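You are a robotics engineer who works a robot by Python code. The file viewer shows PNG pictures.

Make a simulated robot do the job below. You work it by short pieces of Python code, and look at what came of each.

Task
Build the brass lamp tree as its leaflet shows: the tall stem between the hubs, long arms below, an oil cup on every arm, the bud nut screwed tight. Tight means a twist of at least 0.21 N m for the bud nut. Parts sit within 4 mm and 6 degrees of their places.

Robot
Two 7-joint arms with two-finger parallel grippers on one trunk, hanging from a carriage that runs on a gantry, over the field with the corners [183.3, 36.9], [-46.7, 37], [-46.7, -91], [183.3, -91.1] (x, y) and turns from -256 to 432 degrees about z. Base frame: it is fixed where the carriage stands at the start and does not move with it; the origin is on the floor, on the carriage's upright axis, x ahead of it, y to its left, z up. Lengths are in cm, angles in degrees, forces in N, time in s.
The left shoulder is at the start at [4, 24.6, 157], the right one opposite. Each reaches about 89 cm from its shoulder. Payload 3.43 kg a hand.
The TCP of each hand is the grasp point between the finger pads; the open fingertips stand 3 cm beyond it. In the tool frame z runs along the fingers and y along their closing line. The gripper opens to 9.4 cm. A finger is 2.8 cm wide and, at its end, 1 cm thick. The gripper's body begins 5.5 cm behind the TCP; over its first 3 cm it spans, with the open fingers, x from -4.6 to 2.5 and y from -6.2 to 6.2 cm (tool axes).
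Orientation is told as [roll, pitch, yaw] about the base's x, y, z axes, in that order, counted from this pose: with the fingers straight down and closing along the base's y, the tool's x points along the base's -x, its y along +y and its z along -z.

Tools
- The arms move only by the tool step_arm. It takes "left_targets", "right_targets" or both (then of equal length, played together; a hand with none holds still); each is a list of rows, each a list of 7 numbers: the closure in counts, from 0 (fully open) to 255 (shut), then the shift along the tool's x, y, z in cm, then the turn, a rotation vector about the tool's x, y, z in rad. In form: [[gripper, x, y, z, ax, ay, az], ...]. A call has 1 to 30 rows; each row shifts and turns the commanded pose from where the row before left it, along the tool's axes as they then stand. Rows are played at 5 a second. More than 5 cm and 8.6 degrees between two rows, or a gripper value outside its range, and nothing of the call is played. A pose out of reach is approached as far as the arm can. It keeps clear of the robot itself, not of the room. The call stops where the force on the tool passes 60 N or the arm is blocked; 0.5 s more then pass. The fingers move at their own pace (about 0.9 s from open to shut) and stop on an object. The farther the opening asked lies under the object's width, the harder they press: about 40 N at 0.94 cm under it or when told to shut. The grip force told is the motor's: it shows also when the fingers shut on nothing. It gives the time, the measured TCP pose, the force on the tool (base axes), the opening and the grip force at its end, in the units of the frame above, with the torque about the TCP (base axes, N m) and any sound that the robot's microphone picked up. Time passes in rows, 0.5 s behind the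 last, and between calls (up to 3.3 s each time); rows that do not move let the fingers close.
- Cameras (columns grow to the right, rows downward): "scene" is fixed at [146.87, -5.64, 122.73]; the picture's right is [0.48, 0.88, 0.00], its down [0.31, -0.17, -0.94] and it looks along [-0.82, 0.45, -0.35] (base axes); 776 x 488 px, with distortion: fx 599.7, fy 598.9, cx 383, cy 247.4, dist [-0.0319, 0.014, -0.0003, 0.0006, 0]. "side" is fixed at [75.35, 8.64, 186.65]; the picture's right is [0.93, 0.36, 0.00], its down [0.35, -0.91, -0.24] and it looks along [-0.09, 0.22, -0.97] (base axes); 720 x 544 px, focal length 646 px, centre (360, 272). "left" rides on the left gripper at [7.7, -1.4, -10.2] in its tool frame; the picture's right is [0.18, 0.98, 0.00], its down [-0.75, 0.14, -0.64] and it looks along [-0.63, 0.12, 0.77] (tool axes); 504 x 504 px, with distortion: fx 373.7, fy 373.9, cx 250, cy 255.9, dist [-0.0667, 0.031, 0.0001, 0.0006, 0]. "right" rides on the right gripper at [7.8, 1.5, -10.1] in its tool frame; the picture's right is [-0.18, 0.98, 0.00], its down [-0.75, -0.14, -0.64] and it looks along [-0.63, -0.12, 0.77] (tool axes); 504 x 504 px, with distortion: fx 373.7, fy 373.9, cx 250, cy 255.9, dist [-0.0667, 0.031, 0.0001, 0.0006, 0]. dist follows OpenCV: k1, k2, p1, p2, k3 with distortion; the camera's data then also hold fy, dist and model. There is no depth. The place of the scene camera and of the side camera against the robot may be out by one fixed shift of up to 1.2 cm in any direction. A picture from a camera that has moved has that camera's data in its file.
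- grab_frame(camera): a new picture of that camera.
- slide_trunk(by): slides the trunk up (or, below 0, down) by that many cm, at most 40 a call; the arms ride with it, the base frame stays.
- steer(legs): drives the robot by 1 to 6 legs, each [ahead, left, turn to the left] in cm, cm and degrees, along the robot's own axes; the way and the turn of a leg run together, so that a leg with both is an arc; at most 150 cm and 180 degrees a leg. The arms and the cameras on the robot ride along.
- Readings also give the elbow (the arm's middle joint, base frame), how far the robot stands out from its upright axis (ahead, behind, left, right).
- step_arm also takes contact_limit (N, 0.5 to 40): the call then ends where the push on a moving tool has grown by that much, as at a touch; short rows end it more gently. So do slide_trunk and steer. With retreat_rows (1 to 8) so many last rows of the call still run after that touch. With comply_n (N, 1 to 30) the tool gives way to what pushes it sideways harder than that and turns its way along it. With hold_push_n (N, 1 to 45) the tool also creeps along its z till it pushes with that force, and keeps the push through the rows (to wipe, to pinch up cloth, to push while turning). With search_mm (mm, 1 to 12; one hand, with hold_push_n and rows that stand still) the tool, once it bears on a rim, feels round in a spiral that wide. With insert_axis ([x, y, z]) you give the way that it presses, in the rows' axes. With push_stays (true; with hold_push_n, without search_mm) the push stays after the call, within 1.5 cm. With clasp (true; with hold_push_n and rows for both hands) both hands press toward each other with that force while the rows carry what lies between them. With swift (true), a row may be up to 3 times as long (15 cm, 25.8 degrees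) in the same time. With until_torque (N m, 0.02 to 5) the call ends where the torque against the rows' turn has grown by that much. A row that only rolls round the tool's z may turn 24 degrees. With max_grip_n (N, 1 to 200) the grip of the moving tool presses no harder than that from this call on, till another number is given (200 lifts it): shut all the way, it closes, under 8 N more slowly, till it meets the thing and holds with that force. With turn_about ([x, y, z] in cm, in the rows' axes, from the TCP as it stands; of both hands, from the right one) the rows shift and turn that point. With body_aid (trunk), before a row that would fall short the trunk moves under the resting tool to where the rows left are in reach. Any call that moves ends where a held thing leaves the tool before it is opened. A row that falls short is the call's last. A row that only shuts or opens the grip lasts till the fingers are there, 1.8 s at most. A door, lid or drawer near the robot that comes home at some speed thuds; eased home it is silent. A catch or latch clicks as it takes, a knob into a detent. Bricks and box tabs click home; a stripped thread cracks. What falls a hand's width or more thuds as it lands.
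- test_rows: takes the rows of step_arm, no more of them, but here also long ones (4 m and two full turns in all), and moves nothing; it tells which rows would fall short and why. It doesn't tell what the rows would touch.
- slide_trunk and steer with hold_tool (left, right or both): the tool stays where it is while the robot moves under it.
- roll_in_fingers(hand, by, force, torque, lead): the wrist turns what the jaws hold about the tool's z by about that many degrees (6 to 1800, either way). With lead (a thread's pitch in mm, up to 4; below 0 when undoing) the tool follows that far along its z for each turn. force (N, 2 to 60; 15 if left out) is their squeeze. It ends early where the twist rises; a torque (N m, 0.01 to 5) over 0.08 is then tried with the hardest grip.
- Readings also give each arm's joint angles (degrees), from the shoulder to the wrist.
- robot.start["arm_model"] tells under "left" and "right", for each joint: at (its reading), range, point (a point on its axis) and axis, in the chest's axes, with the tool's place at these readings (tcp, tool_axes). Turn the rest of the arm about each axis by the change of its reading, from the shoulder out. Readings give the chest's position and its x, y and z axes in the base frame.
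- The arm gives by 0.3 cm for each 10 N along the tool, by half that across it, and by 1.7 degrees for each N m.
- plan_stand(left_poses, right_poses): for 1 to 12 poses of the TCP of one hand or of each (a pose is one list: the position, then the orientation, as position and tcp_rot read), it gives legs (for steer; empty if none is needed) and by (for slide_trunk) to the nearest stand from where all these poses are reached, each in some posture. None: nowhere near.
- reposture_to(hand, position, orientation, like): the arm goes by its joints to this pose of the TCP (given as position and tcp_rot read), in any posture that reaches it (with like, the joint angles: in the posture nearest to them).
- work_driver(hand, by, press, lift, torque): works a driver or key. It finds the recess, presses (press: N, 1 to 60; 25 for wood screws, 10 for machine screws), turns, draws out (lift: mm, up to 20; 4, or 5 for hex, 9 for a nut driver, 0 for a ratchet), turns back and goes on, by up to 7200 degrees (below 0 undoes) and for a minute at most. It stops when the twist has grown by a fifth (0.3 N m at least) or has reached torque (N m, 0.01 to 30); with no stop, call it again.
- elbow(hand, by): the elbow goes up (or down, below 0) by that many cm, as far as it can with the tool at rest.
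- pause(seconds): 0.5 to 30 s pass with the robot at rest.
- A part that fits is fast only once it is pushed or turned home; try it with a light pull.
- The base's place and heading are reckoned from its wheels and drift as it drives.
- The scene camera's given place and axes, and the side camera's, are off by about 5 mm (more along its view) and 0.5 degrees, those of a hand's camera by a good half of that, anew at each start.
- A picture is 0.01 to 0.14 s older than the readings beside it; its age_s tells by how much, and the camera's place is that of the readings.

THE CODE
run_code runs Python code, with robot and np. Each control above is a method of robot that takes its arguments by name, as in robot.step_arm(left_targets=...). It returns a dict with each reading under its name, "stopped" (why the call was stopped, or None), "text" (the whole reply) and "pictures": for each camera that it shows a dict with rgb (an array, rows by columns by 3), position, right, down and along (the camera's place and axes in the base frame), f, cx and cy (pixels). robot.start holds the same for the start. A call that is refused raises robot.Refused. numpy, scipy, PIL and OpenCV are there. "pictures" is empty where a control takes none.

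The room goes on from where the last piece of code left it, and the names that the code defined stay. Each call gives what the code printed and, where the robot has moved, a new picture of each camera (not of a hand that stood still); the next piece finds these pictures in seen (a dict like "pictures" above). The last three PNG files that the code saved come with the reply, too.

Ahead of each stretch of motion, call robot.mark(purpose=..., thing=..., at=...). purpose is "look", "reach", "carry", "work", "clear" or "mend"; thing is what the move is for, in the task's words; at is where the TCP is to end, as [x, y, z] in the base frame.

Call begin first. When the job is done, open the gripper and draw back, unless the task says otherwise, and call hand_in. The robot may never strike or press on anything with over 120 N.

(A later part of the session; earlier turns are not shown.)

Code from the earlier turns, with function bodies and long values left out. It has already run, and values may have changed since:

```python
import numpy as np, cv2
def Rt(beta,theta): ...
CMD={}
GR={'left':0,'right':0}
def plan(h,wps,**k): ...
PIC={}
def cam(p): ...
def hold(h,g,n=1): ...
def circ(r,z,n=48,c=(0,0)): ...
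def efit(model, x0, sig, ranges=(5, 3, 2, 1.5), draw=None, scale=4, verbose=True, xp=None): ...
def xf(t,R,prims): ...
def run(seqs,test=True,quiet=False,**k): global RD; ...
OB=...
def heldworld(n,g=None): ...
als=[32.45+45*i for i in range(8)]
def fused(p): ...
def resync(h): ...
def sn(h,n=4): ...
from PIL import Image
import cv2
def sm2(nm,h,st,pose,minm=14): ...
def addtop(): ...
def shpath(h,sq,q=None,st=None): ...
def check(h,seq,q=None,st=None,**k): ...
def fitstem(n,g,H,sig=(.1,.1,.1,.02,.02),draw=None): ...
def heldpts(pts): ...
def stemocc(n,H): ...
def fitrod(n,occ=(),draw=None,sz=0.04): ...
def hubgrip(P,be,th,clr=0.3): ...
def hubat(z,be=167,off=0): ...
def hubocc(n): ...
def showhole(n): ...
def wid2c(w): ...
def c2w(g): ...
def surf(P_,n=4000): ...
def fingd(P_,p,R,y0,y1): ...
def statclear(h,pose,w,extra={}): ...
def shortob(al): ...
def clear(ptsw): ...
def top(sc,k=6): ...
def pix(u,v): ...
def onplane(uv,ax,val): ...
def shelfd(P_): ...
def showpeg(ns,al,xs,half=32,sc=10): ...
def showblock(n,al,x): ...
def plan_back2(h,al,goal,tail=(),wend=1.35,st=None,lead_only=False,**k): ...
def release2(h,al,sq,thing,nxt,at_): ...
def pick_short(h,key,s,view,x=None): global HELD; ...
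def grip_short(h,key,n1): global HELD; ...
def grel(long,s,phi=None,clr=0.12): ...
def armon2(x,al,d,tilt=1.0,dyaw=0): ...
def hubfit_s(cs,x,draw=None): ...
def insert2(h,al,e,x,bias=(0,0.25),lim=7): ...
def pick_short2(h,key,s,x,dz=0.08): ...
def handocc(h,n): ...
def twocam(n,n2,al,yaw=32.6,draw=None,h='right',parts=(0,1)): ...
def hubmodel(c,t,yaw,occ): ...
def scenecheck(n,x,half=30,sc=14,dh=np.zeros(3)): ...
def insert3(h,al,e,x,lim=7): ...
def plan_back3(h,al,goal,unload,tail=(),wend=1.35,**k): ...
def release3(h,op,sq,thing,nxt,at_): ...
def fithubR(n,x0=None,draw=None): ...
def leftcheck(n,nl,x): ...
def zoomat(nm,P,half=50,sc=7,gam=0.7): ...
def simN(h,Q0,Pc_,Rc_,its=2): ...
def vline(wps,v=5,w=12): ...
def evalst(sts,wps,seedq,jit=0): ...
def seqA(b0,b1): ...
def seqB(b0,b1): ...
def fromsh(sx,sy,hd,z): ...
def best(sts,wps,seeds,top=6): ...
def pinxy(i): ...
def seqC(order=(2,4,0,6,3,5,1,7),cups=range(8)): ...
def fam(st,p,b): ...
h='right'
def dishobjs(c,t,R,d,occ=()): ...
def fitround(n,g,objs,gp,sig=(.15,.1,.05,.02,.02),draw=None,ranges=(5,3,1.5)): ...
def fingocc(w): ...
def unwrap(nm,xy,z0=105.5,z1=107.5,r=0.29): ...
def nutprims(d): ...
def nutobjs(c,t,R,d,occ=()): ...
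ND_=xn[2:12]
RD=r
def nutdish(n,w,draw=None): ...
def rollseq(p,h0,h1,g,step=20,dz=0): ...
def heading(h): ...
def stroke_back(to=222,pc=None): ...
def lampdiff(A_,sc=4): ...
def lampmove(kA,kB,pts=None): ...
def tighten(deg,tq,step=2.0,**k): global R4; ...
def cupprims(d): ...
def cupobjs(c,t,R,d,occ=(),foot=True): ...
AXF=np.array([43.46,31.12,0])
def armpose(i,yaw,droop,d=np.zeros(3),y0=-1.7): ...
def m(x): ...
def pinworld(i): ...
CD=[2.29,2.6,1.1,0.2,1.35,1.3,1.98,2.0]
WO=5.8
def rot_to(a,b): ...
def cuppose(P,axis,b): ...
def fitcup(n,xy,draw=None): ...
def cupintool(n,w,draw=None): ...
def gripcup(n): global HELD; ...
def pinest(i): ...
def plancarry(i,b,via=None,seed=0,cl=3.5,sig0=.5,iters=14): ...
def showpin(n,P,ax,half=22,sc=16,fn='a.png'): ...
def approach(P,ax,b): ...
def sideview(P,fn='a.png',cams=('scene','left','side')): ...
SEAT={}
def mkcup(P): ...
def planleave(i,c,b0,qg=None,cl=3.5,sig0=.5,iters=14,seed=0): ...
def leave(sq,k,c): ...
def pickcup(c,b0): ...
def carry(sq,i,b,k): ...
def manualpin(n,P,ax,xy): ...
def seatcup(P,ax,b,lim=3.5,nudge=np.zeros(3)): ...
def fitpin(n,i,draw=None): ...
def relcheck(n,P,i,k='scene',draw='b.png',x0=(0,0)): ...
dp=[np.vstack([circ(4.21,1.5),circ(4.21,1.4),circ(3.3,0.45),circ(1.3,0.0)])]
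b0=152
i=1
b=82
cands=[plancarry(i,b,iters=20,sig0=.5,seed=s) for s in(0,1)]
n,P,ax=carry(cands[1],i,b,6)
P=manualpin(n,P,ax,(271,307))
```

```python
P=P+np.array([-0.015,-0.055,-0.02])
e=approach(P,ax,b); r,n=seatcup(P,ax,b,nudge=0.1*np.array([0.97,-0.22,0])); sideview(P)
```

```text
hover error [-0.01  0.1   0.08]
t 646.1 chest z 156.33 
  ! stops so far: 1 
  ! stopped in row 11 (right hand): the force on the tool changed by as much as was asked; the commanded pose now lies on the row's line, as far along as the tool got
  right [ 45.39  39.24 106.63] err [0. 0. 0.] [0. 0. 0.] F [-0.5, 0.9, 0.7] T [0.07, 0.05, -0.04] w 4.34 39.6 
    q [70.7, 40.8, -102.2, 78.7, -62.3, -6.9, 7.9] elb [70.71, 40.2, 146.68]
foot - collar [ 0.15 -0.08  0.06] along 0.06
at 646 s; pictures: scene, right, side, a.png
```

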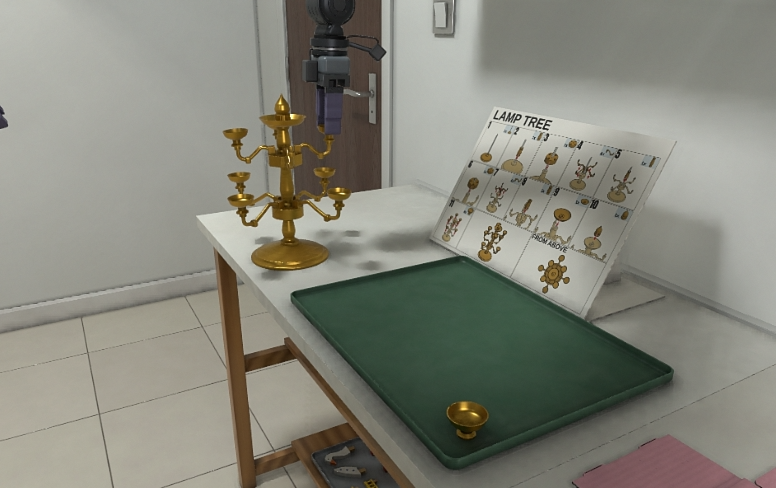

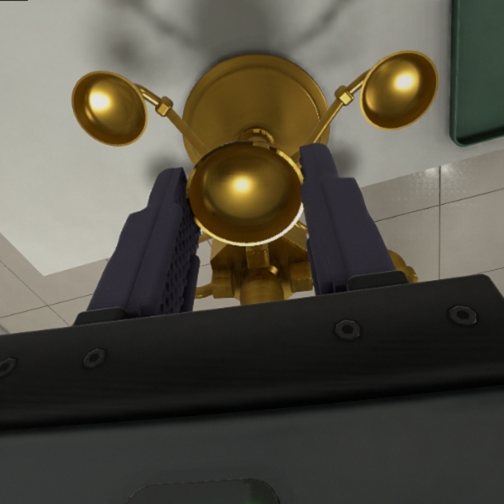

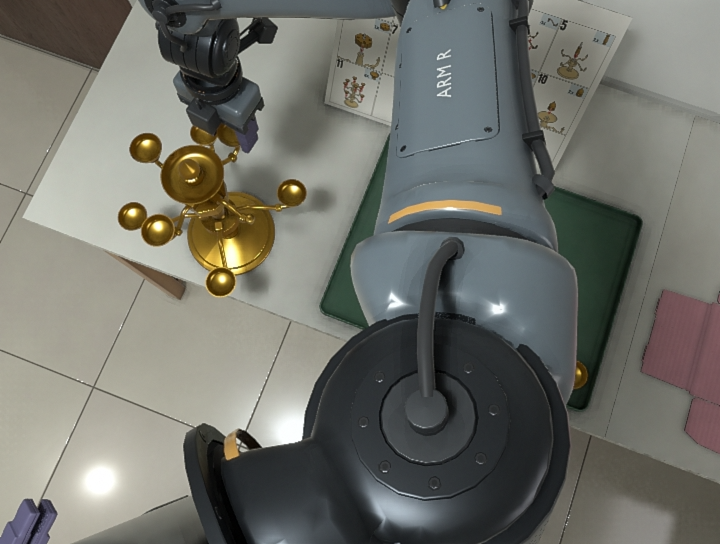

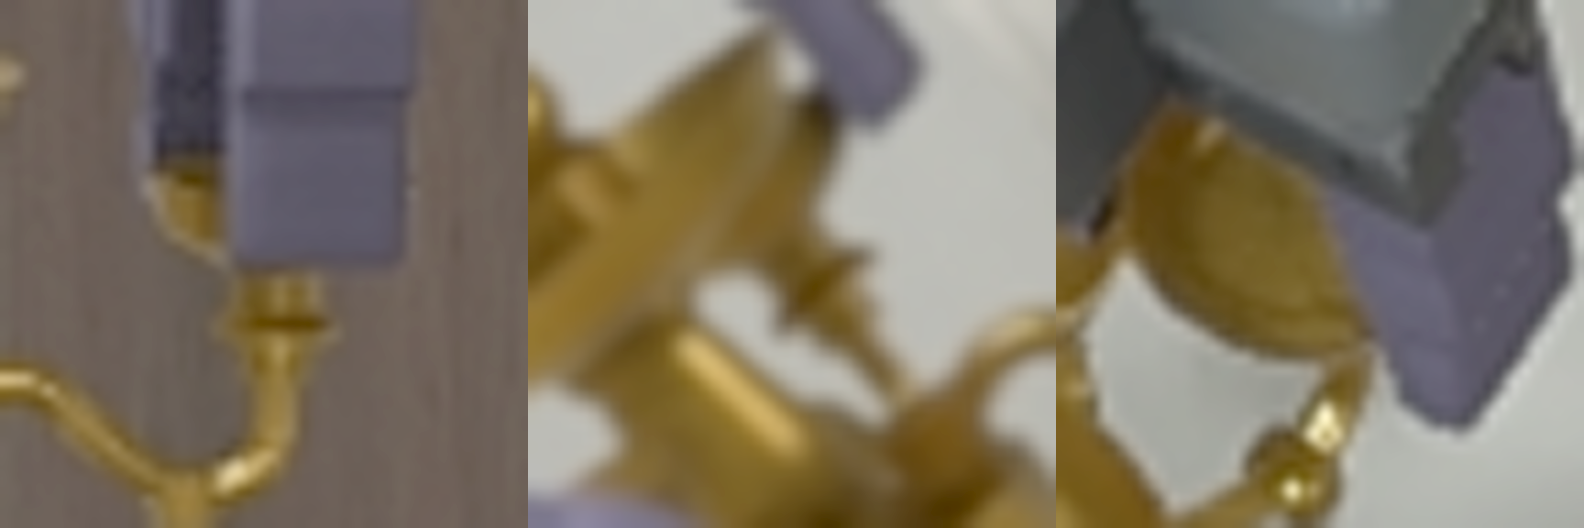

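```python
b0=32; sq=planleave(1,7,b0,iters=20); r=leave(sq,6,7); n=pickcup(7,b0); i=7; b=8
print(statclear(h,cuppose(*pinest(i),b),WO)); cands=[plancarry(i,b,iters=22,sig0=.6,seed=s) for s in(0,1)]; sideview(SEAT[1])
```

```text
plan cost 30.3 clear 1.6 margin 19 [[53, 40, 111], [63, 39, 106], [73, 37, 97], [83, 34, 91], [95, 31, 90]]
 rows 25 min margin 19 (j5 row 3) max err 0.00 end q [  11.   71. -120.   78.   18.   -8.   28.] elbow [ 97.  34. 143.] max dq 6
   near: fing-C1 0.6@0, fing-A77 2.5@0, fing-dishL 3.0@2, fing-cup7 3.1@24, box-nutL 3.5@0
   shelf 9.9@6 elbow [ 83.  42. 149.] min j2 41
open 5.86 [0.0, 0.3, -0.3]
t 652.4 chest z 156.12 
  ! stops so far: 1
  right [104.15  28.53  88.67] err [-0.    0.21 -0.13] [ 0.35 -0.02  0.18] F [-0.41, -0.34, 0.12] T [-0.02, 0.0, -0.02] w 5.86 0.0 
    q [9.6, 71.2, -118.4, 78.5, 17.6, -7.9, 27.1] elb [97.17, 33.9, 142.54]
fit n 200 rms 0.11 x [-0.302, 0.227, 8.407] sd [0.007, 0.003, 0.015]
cup at [104.02  28.23  80.26]
fit n 235 rms 0.09 x [-0.041, -0.094, 4.732] sd [0.005, 0.003, 0.009]
t 655.8 chest z 156.12 
  ! stops so far: 1
  right [104.09  28.35  85.13] err [0.08 0.1  0.15] [ 0.03 -0.01 -0.26] F [-0.25, -0.14, 0.73] T [-0.02, 0.01, -0.01] w 4.27 40.6 
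    q [6.7, 64.6, -116.8, 69.2, 17.6, -5.4, 30.6] elb [96.45, 32.36, 139.28]
fit n 171 rms 0.11 x [-0.012, -0.016, 4.869] sd [0.006, 0.004, 0.011]
fit n 171 rms 0.11 x [-0.002, -0.001, 0.004, -0.002, -0.001] sd [0.011, 0.004, 0.021, 0.004, 0.004]
held [-0.01 -0.01  4.87] axis [-0. -0. -1.] world [104.07  28.35  80.26] [-0.  0.  1.]
fing-dishL 2.2, fing-A347 2.3, box-nutL 3.3
 plan cost 38.1 clear 2.7 margin 19 [[99, 30, 89], [89, 33, 89], [76, 35, 94], [66, 35, 102], [58, 32, 108]]
 rows 24 min margin 19 (j5 row 22) max err 0.00 end q [  74.   50. -106.  112.  -65.  -22.  103.] elbow [ 76.  42. 149.] max dq 10
   near: held-tray 0.5@0, held-table 0.9@0, held-dishL 2.3@23, fing-tray 2.5@0, held-A347 2.6@23, fing-dishL 2.7@23, fing-table 2.8@0
   shelf 10.4@20 elbow [ 79.  42. 149.] min j2 50
 plan cost 38.1 clear 2.7 margin 19 [[99, 30, 88], [88, 33, 90], [76, 36, 95], [67, 35, 102], [58, 32, 108]]
 rows 24 min margin 19 (j5 row 22) max err 0.00 end q [  74.   50. -106.  112.  -65.  -21.  103.] elbow [ 76.  42. 149.] max dq 10
   near: held-tray 0.5@0, held-table 0.9@0, held-dishL 2.3@23, fing-tray 2.5@0, held-A347 2.6@23, fing-dishL 2.7@23, fing-table 2.8@0
   shelf 10.4@20 elbow [ 79.  42. 149.] min j2 50
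at 656 s; pictures: scene, right, side, b.png, a.png
```

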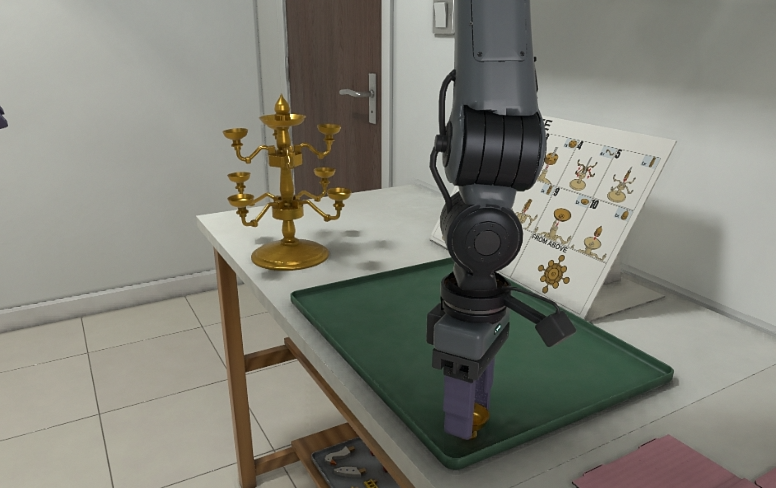

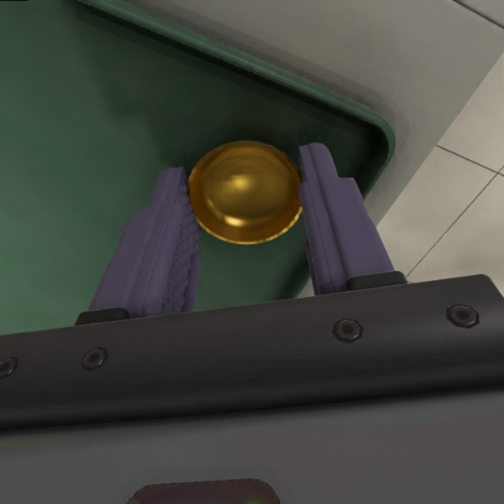

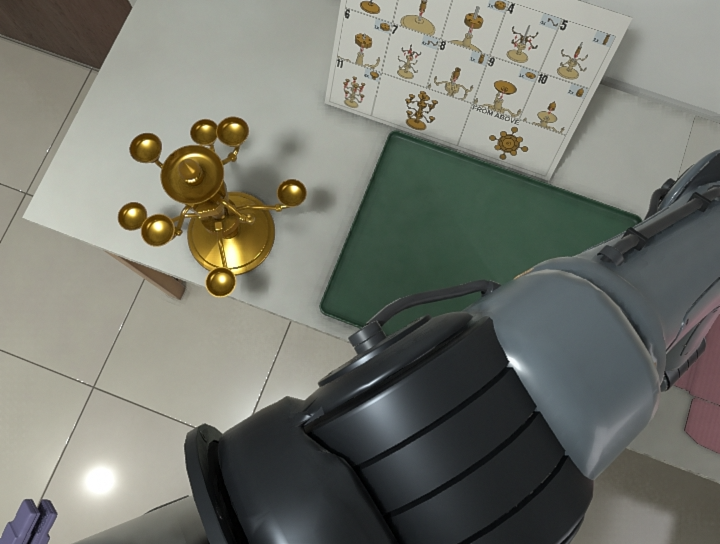

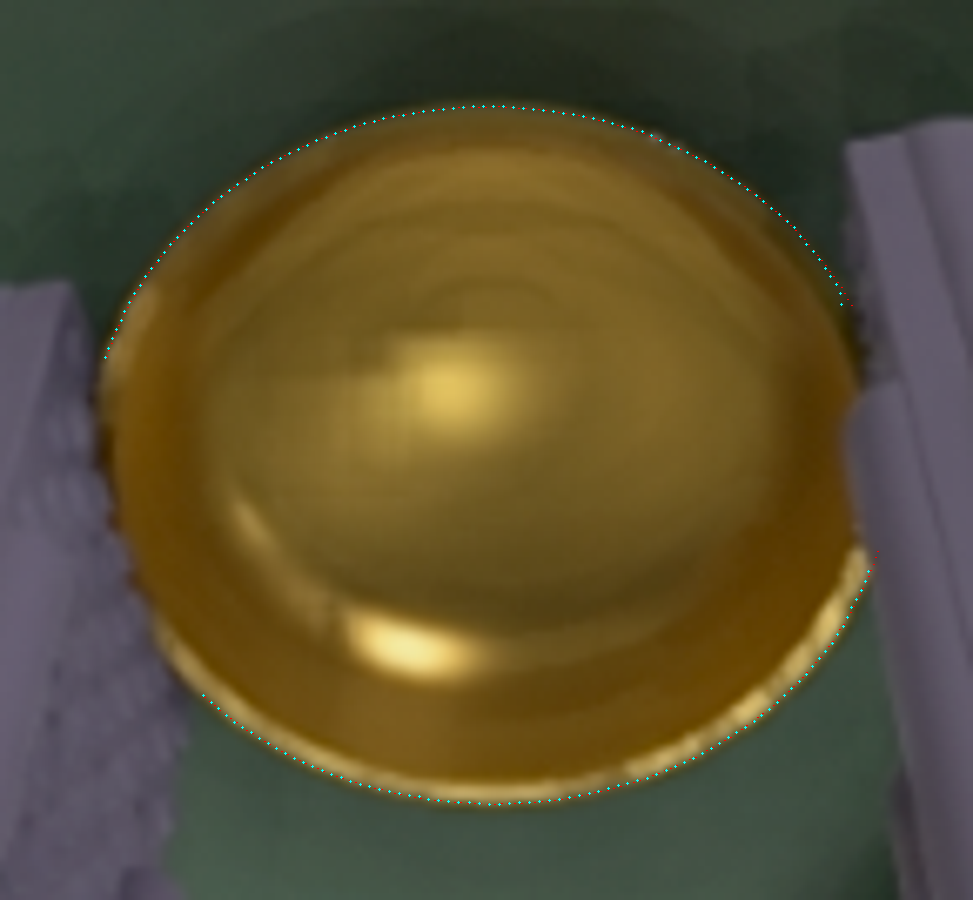

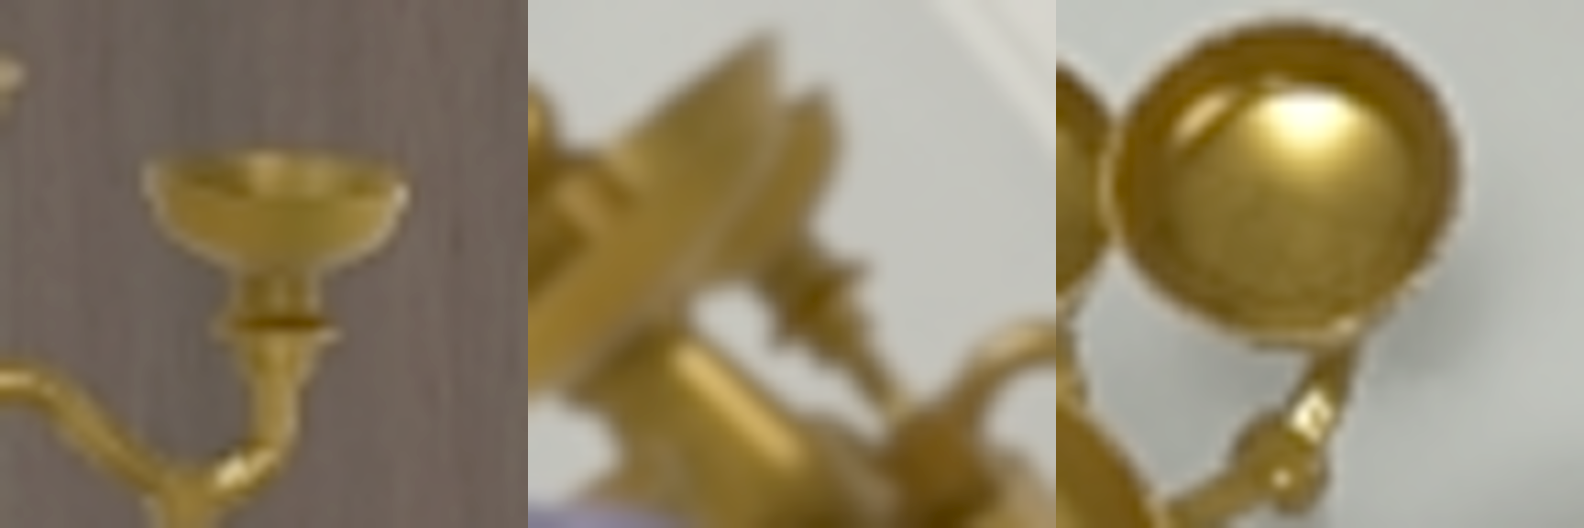

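```python
n,P,ax=carry(cands[0],i,b,7)
```

```text
t 661.1 chest z 156.07 
  ! stops so far: 1
  right [ 51.8   29.08 110.8 ] err [-0.06  0.07 -0.06] [-0.14  0.16 -0.17] F [0.12, 0.54, -0.29] T [0.01, 0.05, 0.01] w 4.27 40.0 
    q [76.5, 49.8, -109.6, 112.3, -62.5, -20.6, 103.5] elb [75.49, 42.12, 149.24]
fit n 23 rms 0.44 x [-0.109, 0.016, 0.004] sd [0.02, 0.017, 0.04]
[ 51.35  29.17 101.9 ] [ 51.46  29.13 101.89] [ 0.03  0.01 -0.06]
at 661 s; pictures: scene, right, side, a.png
```

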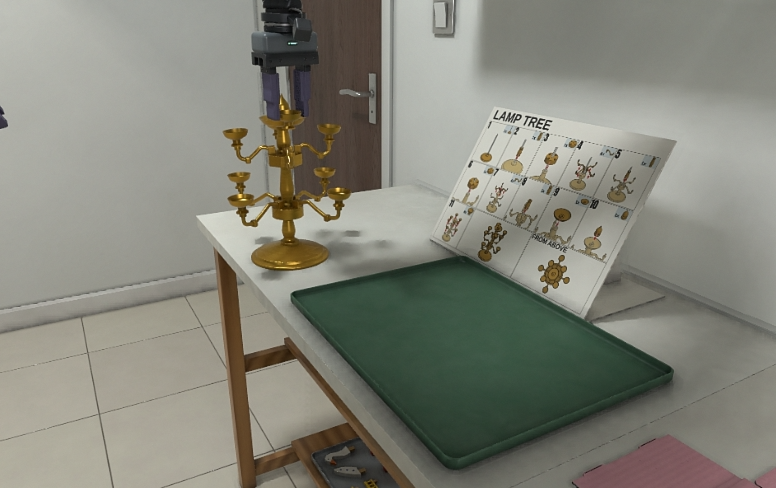

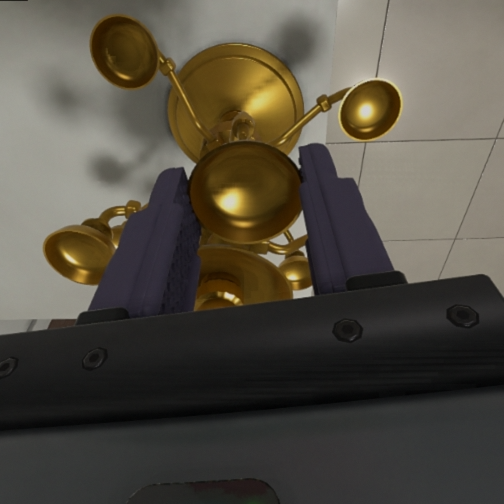

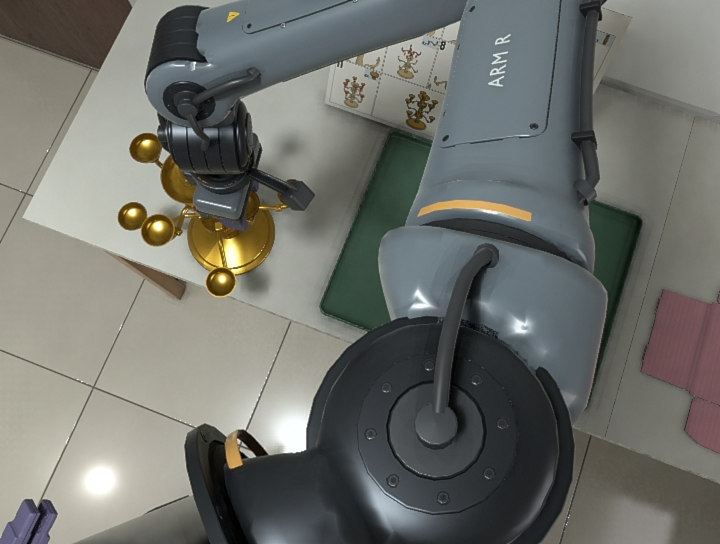

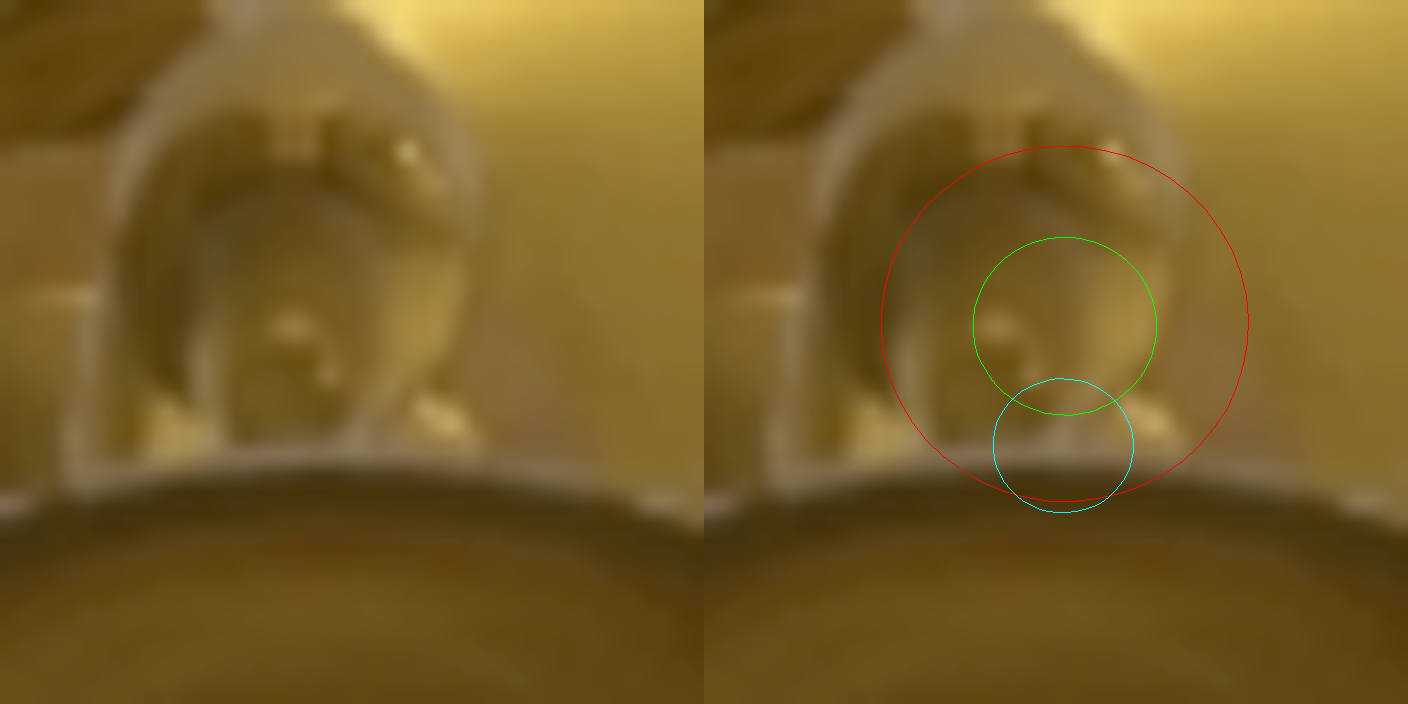

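```python
P=manualpin(n,P,ax,(292,275)); print(heldworld(n)[0]-4.1*ax-P); relcheck(n,P,i,'left',x0=(0,0))
```

```text
[ 51.54  29.38 101.9 ] vs estimate [ 51.46  29.13 101.89]
[-0.16 -0.2  -0.06]
pin [0.23 0.03] cup [0.31 0.19] -> the pin lies -0.08 further along [ 1.   -0.04  0.  ] and -0.16 higher
at 661 s; pictures: a.png, b.png
```

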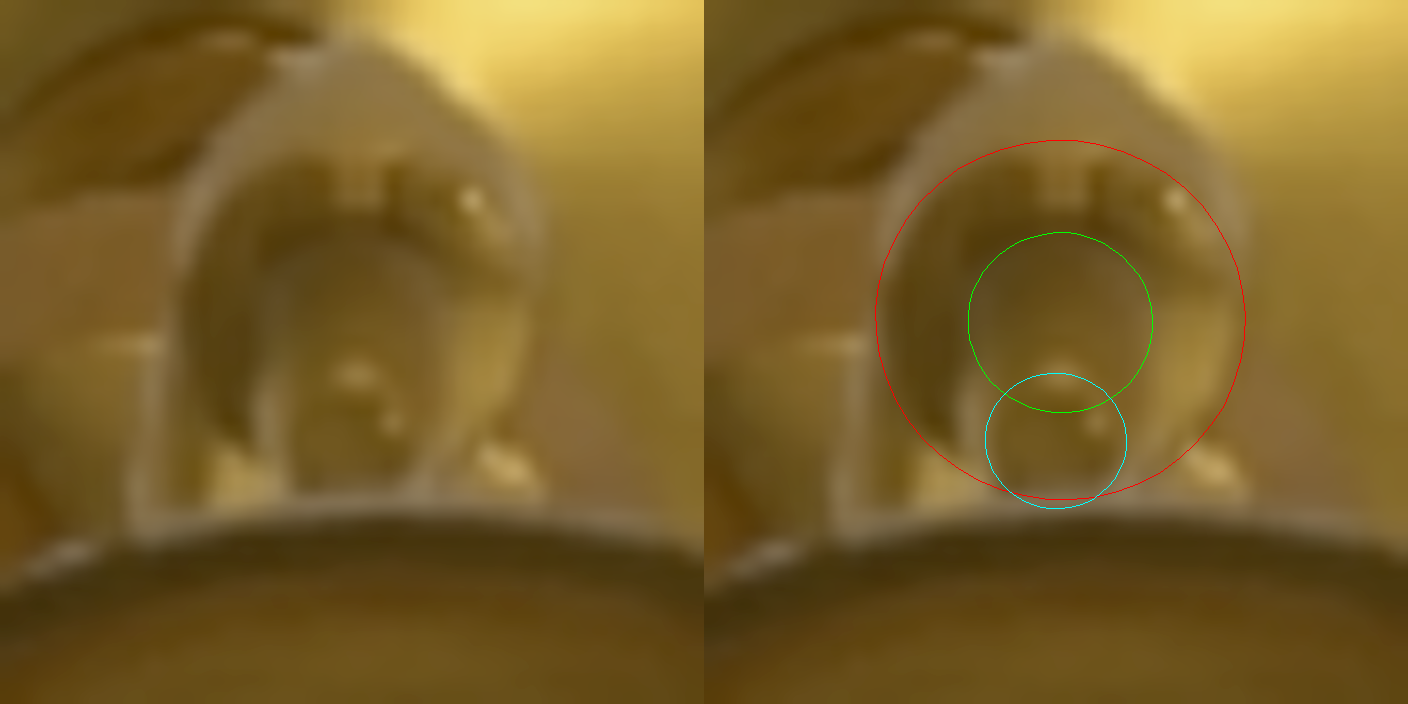

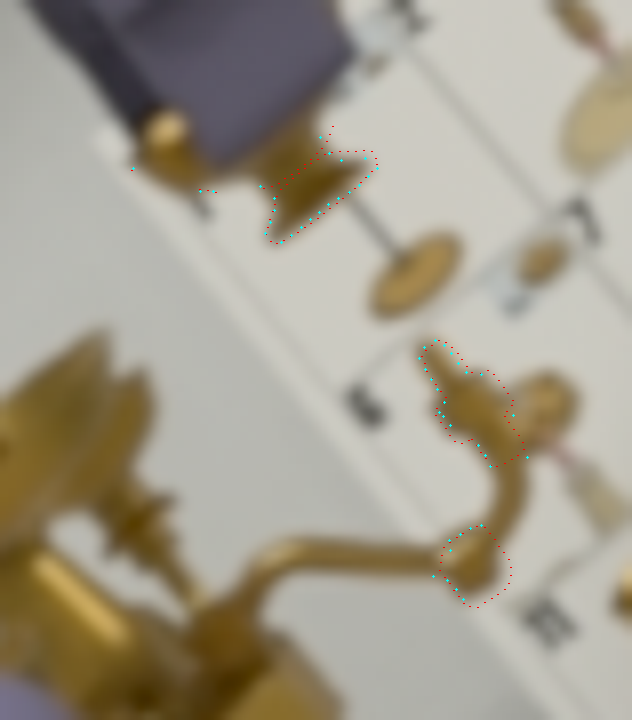

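```python
P=P+np.array([-0.05,0.0,-0.05])
e=approach(P,ax,b); r,n=seatcup(P,ax,b,nudge=0.1*np.array([-0.22,-0.97,0])); sideview(P)
```

```text
hover error [ 0.06 -0.03 -0.13]
t 665.3 chest z 156.07 
  ! stops so far: 1 
  ! stopped in row 11 (right hand): the force on the tool changed by as much as was asked; the commanded pose now lies on the row's line, as far along as the tool got
  right [ 51.69  29.36 106.71] err [0. 0. 0.] [0. 0. 0.] F [-0.7, 0.1, 1.7] T [0.02, -0.03, 0.01] w 4.27 39.1 
    q [71.9, 47.7, -110.5, 106.4, -57.5, -22.1, 98.5] elb [74.63, 41.21, 147.68]
foot - collar [-0.04  0.03  0.  ] along -0.0
at 665 s; pictures: scene, right, side, a.png
```

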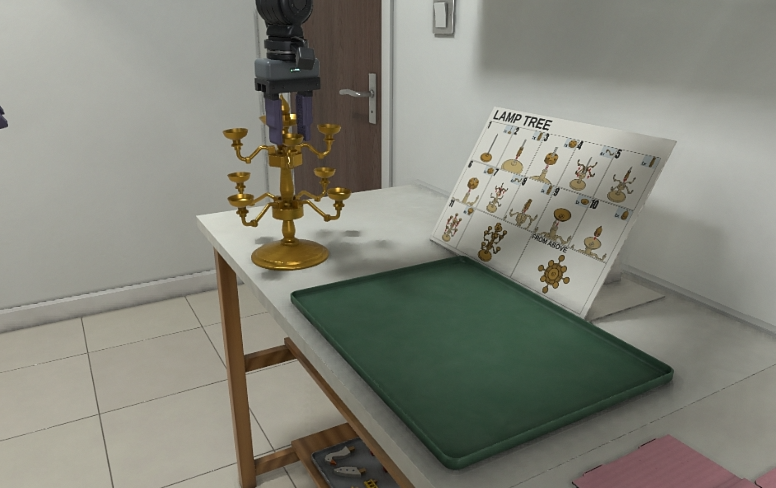

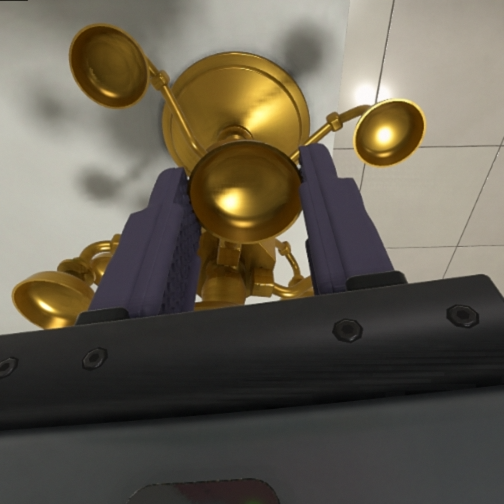

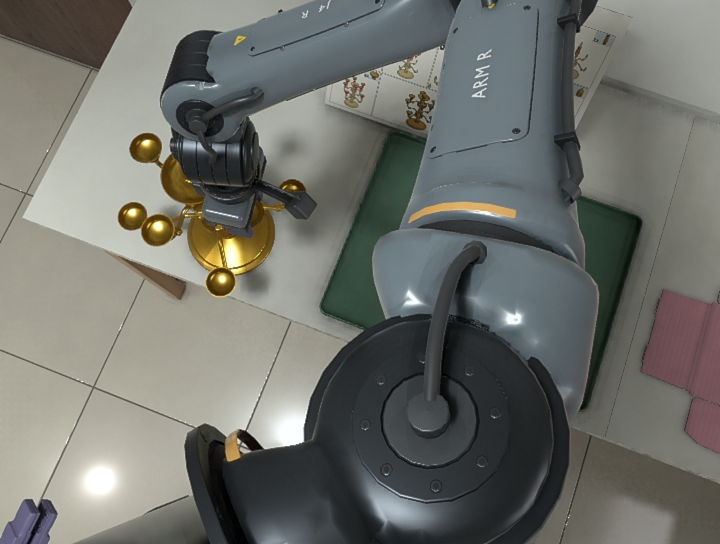

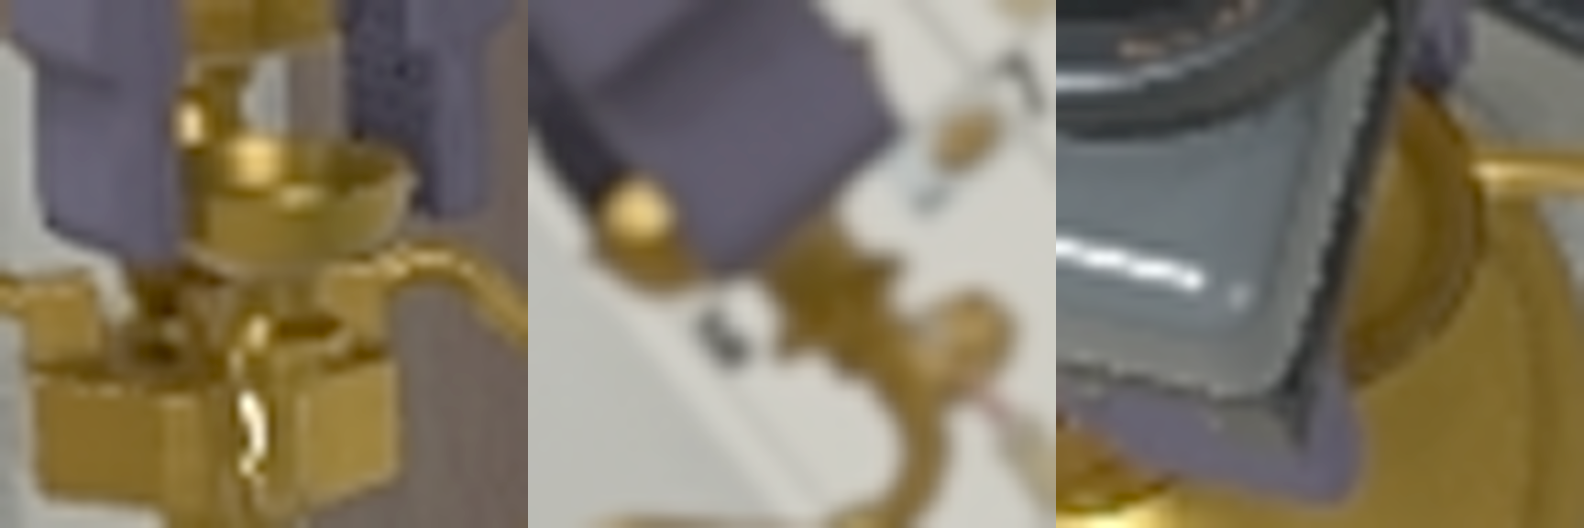

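```python
resync(h); t,Rr=heldworld(sn(h,1)); SEAT[7]=t; OB['C7']=mkcup(t.copy())
p,R=CMD[h]; g=wid2c(WO); g0=GR[h]; GR[h]=g; goal=np.array([73,31,108.0])
sq=plan(h,[(p-2.6*R[:,2],R,g,1.2),(p+[5,0.5,3.4],R,g,2.5),(goal,Rt(8,-12),0)]); check(h,sq); GR[h]=g0
robot.mark(purpose='clear',thing='eighth oil cup',at=goal.tolist())
run({h:hold(h,g,1)},quiet=True); print('open',RD['right_grip_width'],RD['right_ft_force'])
r=run({h:sq+sq[-1:]*2})
FIN={k:sn(k,10) for k in('scene','side','left','right')}
Image.fromarray(np.hstack([zoomat(FIN['scene'],[43.4,31.1,95],100,4,0.8)[0],zoomat(FIN['side'],[43.4,31.1,95],100,4,0.8)[0]])).save('a.png')
Image.fromarray(np.hstack([zoomat(FIN['left'],[43.4,31.1,95],100,4,0.8)[0],zoomat(FIN['right'],[43.4,31.1,95],200,2,0.8)[0]])).save('b.png')
```

```text
rows 11 min margin 18 (j4 row 9) max err 0.00 end q [  65.   91. -120.  126.  -28.  -22.   60.] elbow [ 99.  36. 154.] max dq 9
   near: fing-C7 0.6@0, fing-dishL 2.2@1, fing-A347 2.7@0, box-nutL 3.5@0
   shelf 10.3@4 elbow [ 80.  42. 149.] min j2 48
open 5.88 [0.1, -0.5, 0.1]
t 668.5 chest z 156.07 
  ! stops so far: 1
  right [ 72.95  30.95 108.11] err [-0.05 -0.05  0.11] [-0.09  0.14 -0.1 ] F [0.08, 0.02, 0.3] T [0.04, 0.01, 0.05] w 9.17 0.1 
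    q [61.4, 91.5, -116.7, 125.8, -28.3, -22.4, 60.3] elb [99.24, 36.32, 153.96]
at 669 s; pictures: scene, right, side, a.png, b.png
```

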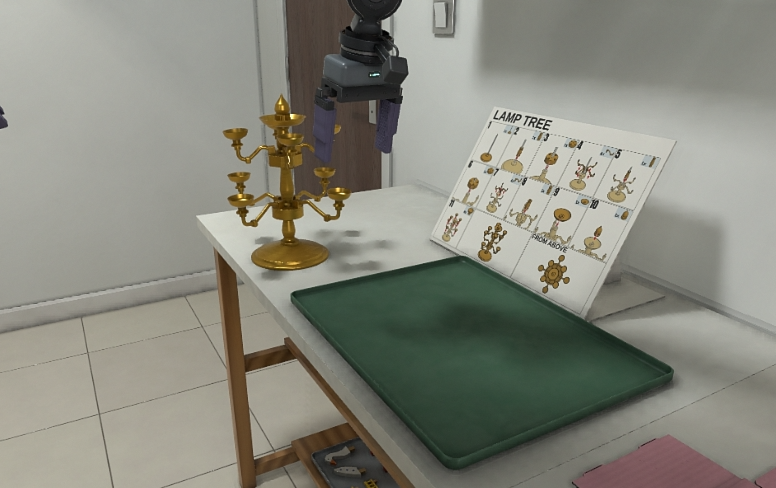

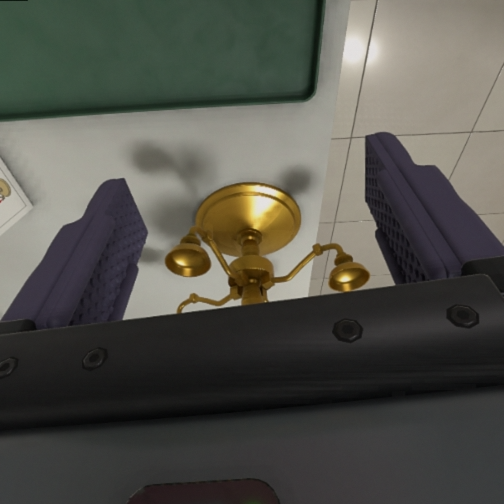

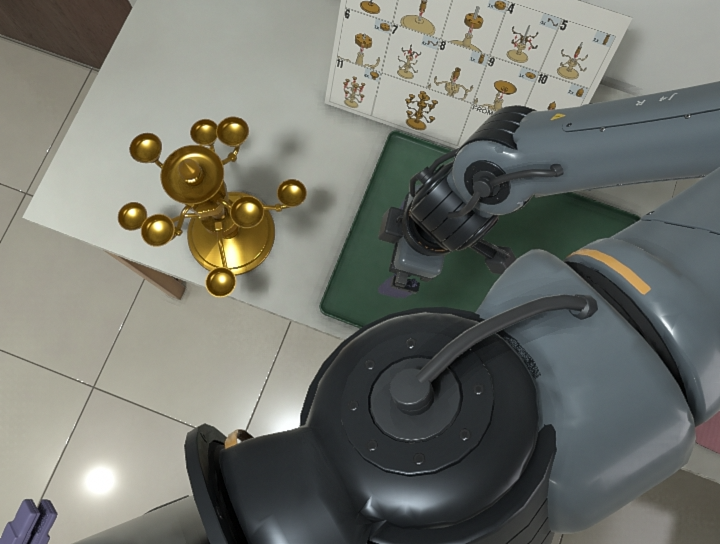

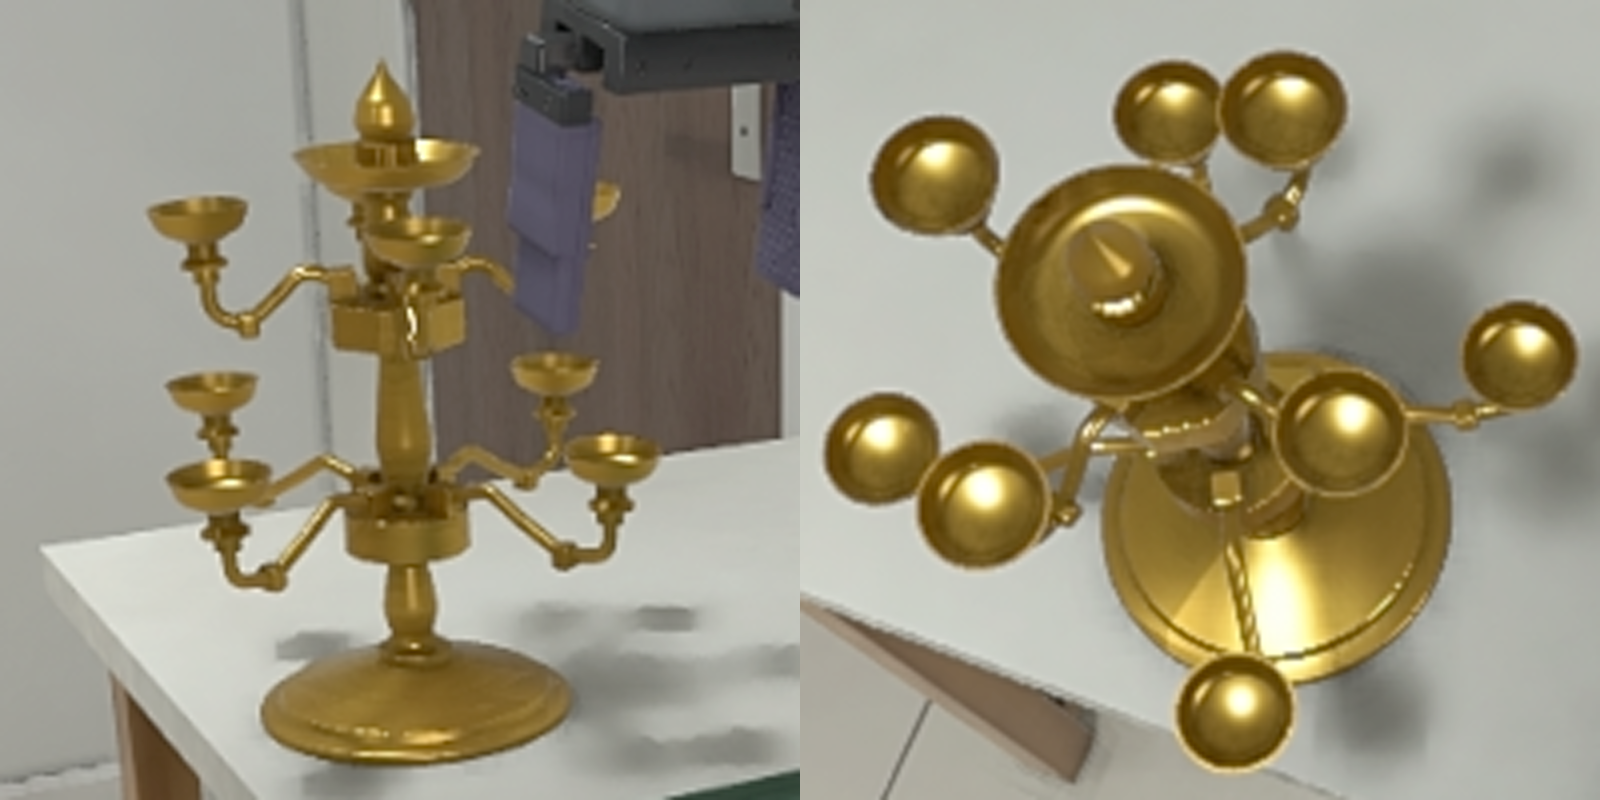

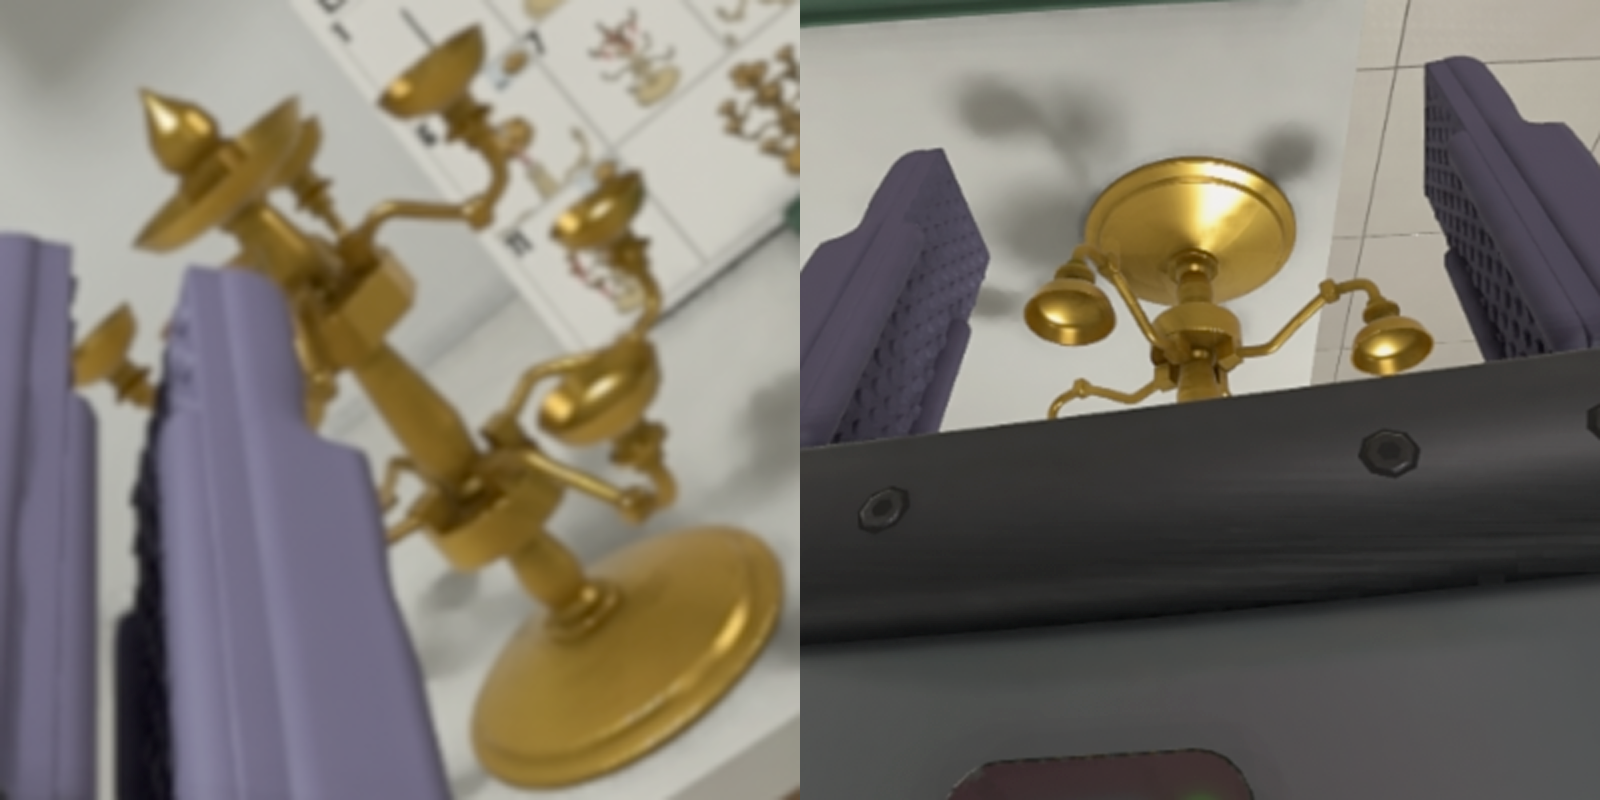

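```python
cs,cd=cam(FIN['scene']),cam(FIN['side']); fo=xf(*fused(PIC[FIN['right']]),fingocc(9.2))
def cp(k,x): return SEAT[k]+x[3*k:3*k+3],pinworld(k)[1]
def m(x):
    o=[]; ds,dd=x[24:27],x[27:30]; D=np.r_[AXF[:2],105.1]
    o+=[(cd,xf(D+dd,np.eye(3),[circ(4.21,1.5,72)]),'gold',()),(cs,xf(D+ds,np.eye(3),dp),'gold',xf(D+ds+[0,0,.7],np.eye(3),nutprims(ND_))+[np.vstack([circ(2.6,102,c=AXF[:2]),circ(2.6,105.3,c=AXF[:2])])])]
    for k in range(8):
        t,R=cp(k,x); o.append((cd,xf(t+dd,R,[circ(2.28,2.6,48)]),'gold',()))
        if k not in(3,1): o.append((cs,xf(t+ds,R,cupprims(CD)[:1]),'gold',fo+xf(t+ds,R,[np.vstack([circ(1.2,0),circ(1.2,1.2)])])))
    return o
x=efit(m,[0]*24+[0,0,-.15,-.27,-.03,0],[.2]*24+[.3]*6,ranges=(2.5,1.5,1.2),draw='b.png',verbose=False)
for k in range(8):
    t,R=cp(k,x); v=t[:2]-AXF[:2]; print(k,'long ' if k%2==0 else 'short','radius %.2f'%np.linalg.norm(v),'angle off %.1f'%((np.degrees(np.arctan2(v[1],v[0]))-(als[k]-1.73)+180)%360-180),'foot z %.2f'%t[2])
d=[]
for k in('scene','side'):
    a=robot.start['pictures'][k]['rgb'].astype(int); b_=PIC[FIN[k]]['rgb'].astype(int); im=np.clip(128+1.5*(b_-a),0,255).astype(np.uint8); d.append(cv2.resize(im,(int(im.shape[1]*544/im.shape[0]),544)))
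Image.fromarray(np.hstack(d)).save('a.png')
```

```text
0 long  radius 11.87 angle off -0.9 foot z 91.92
1 short radius 8.34 angle off 2.6 foot z 101.96
2 long  radius 11.93 angle off -1.0 foot z 91.87
3 short radius 8.47 angle off 2.3 foot z 101.92
4 long  radius 11.91 angle off -1.1 foot z 91.84
5 short radius 8.40 angle off 1.6 foot z 101.96
6 long  radius 11.95 angle off -1.4 foot z 91.89
7 short radius 8.05 angle off 2.7 foot z 102.00
at 669 s; pictures: b.png, a.png
```

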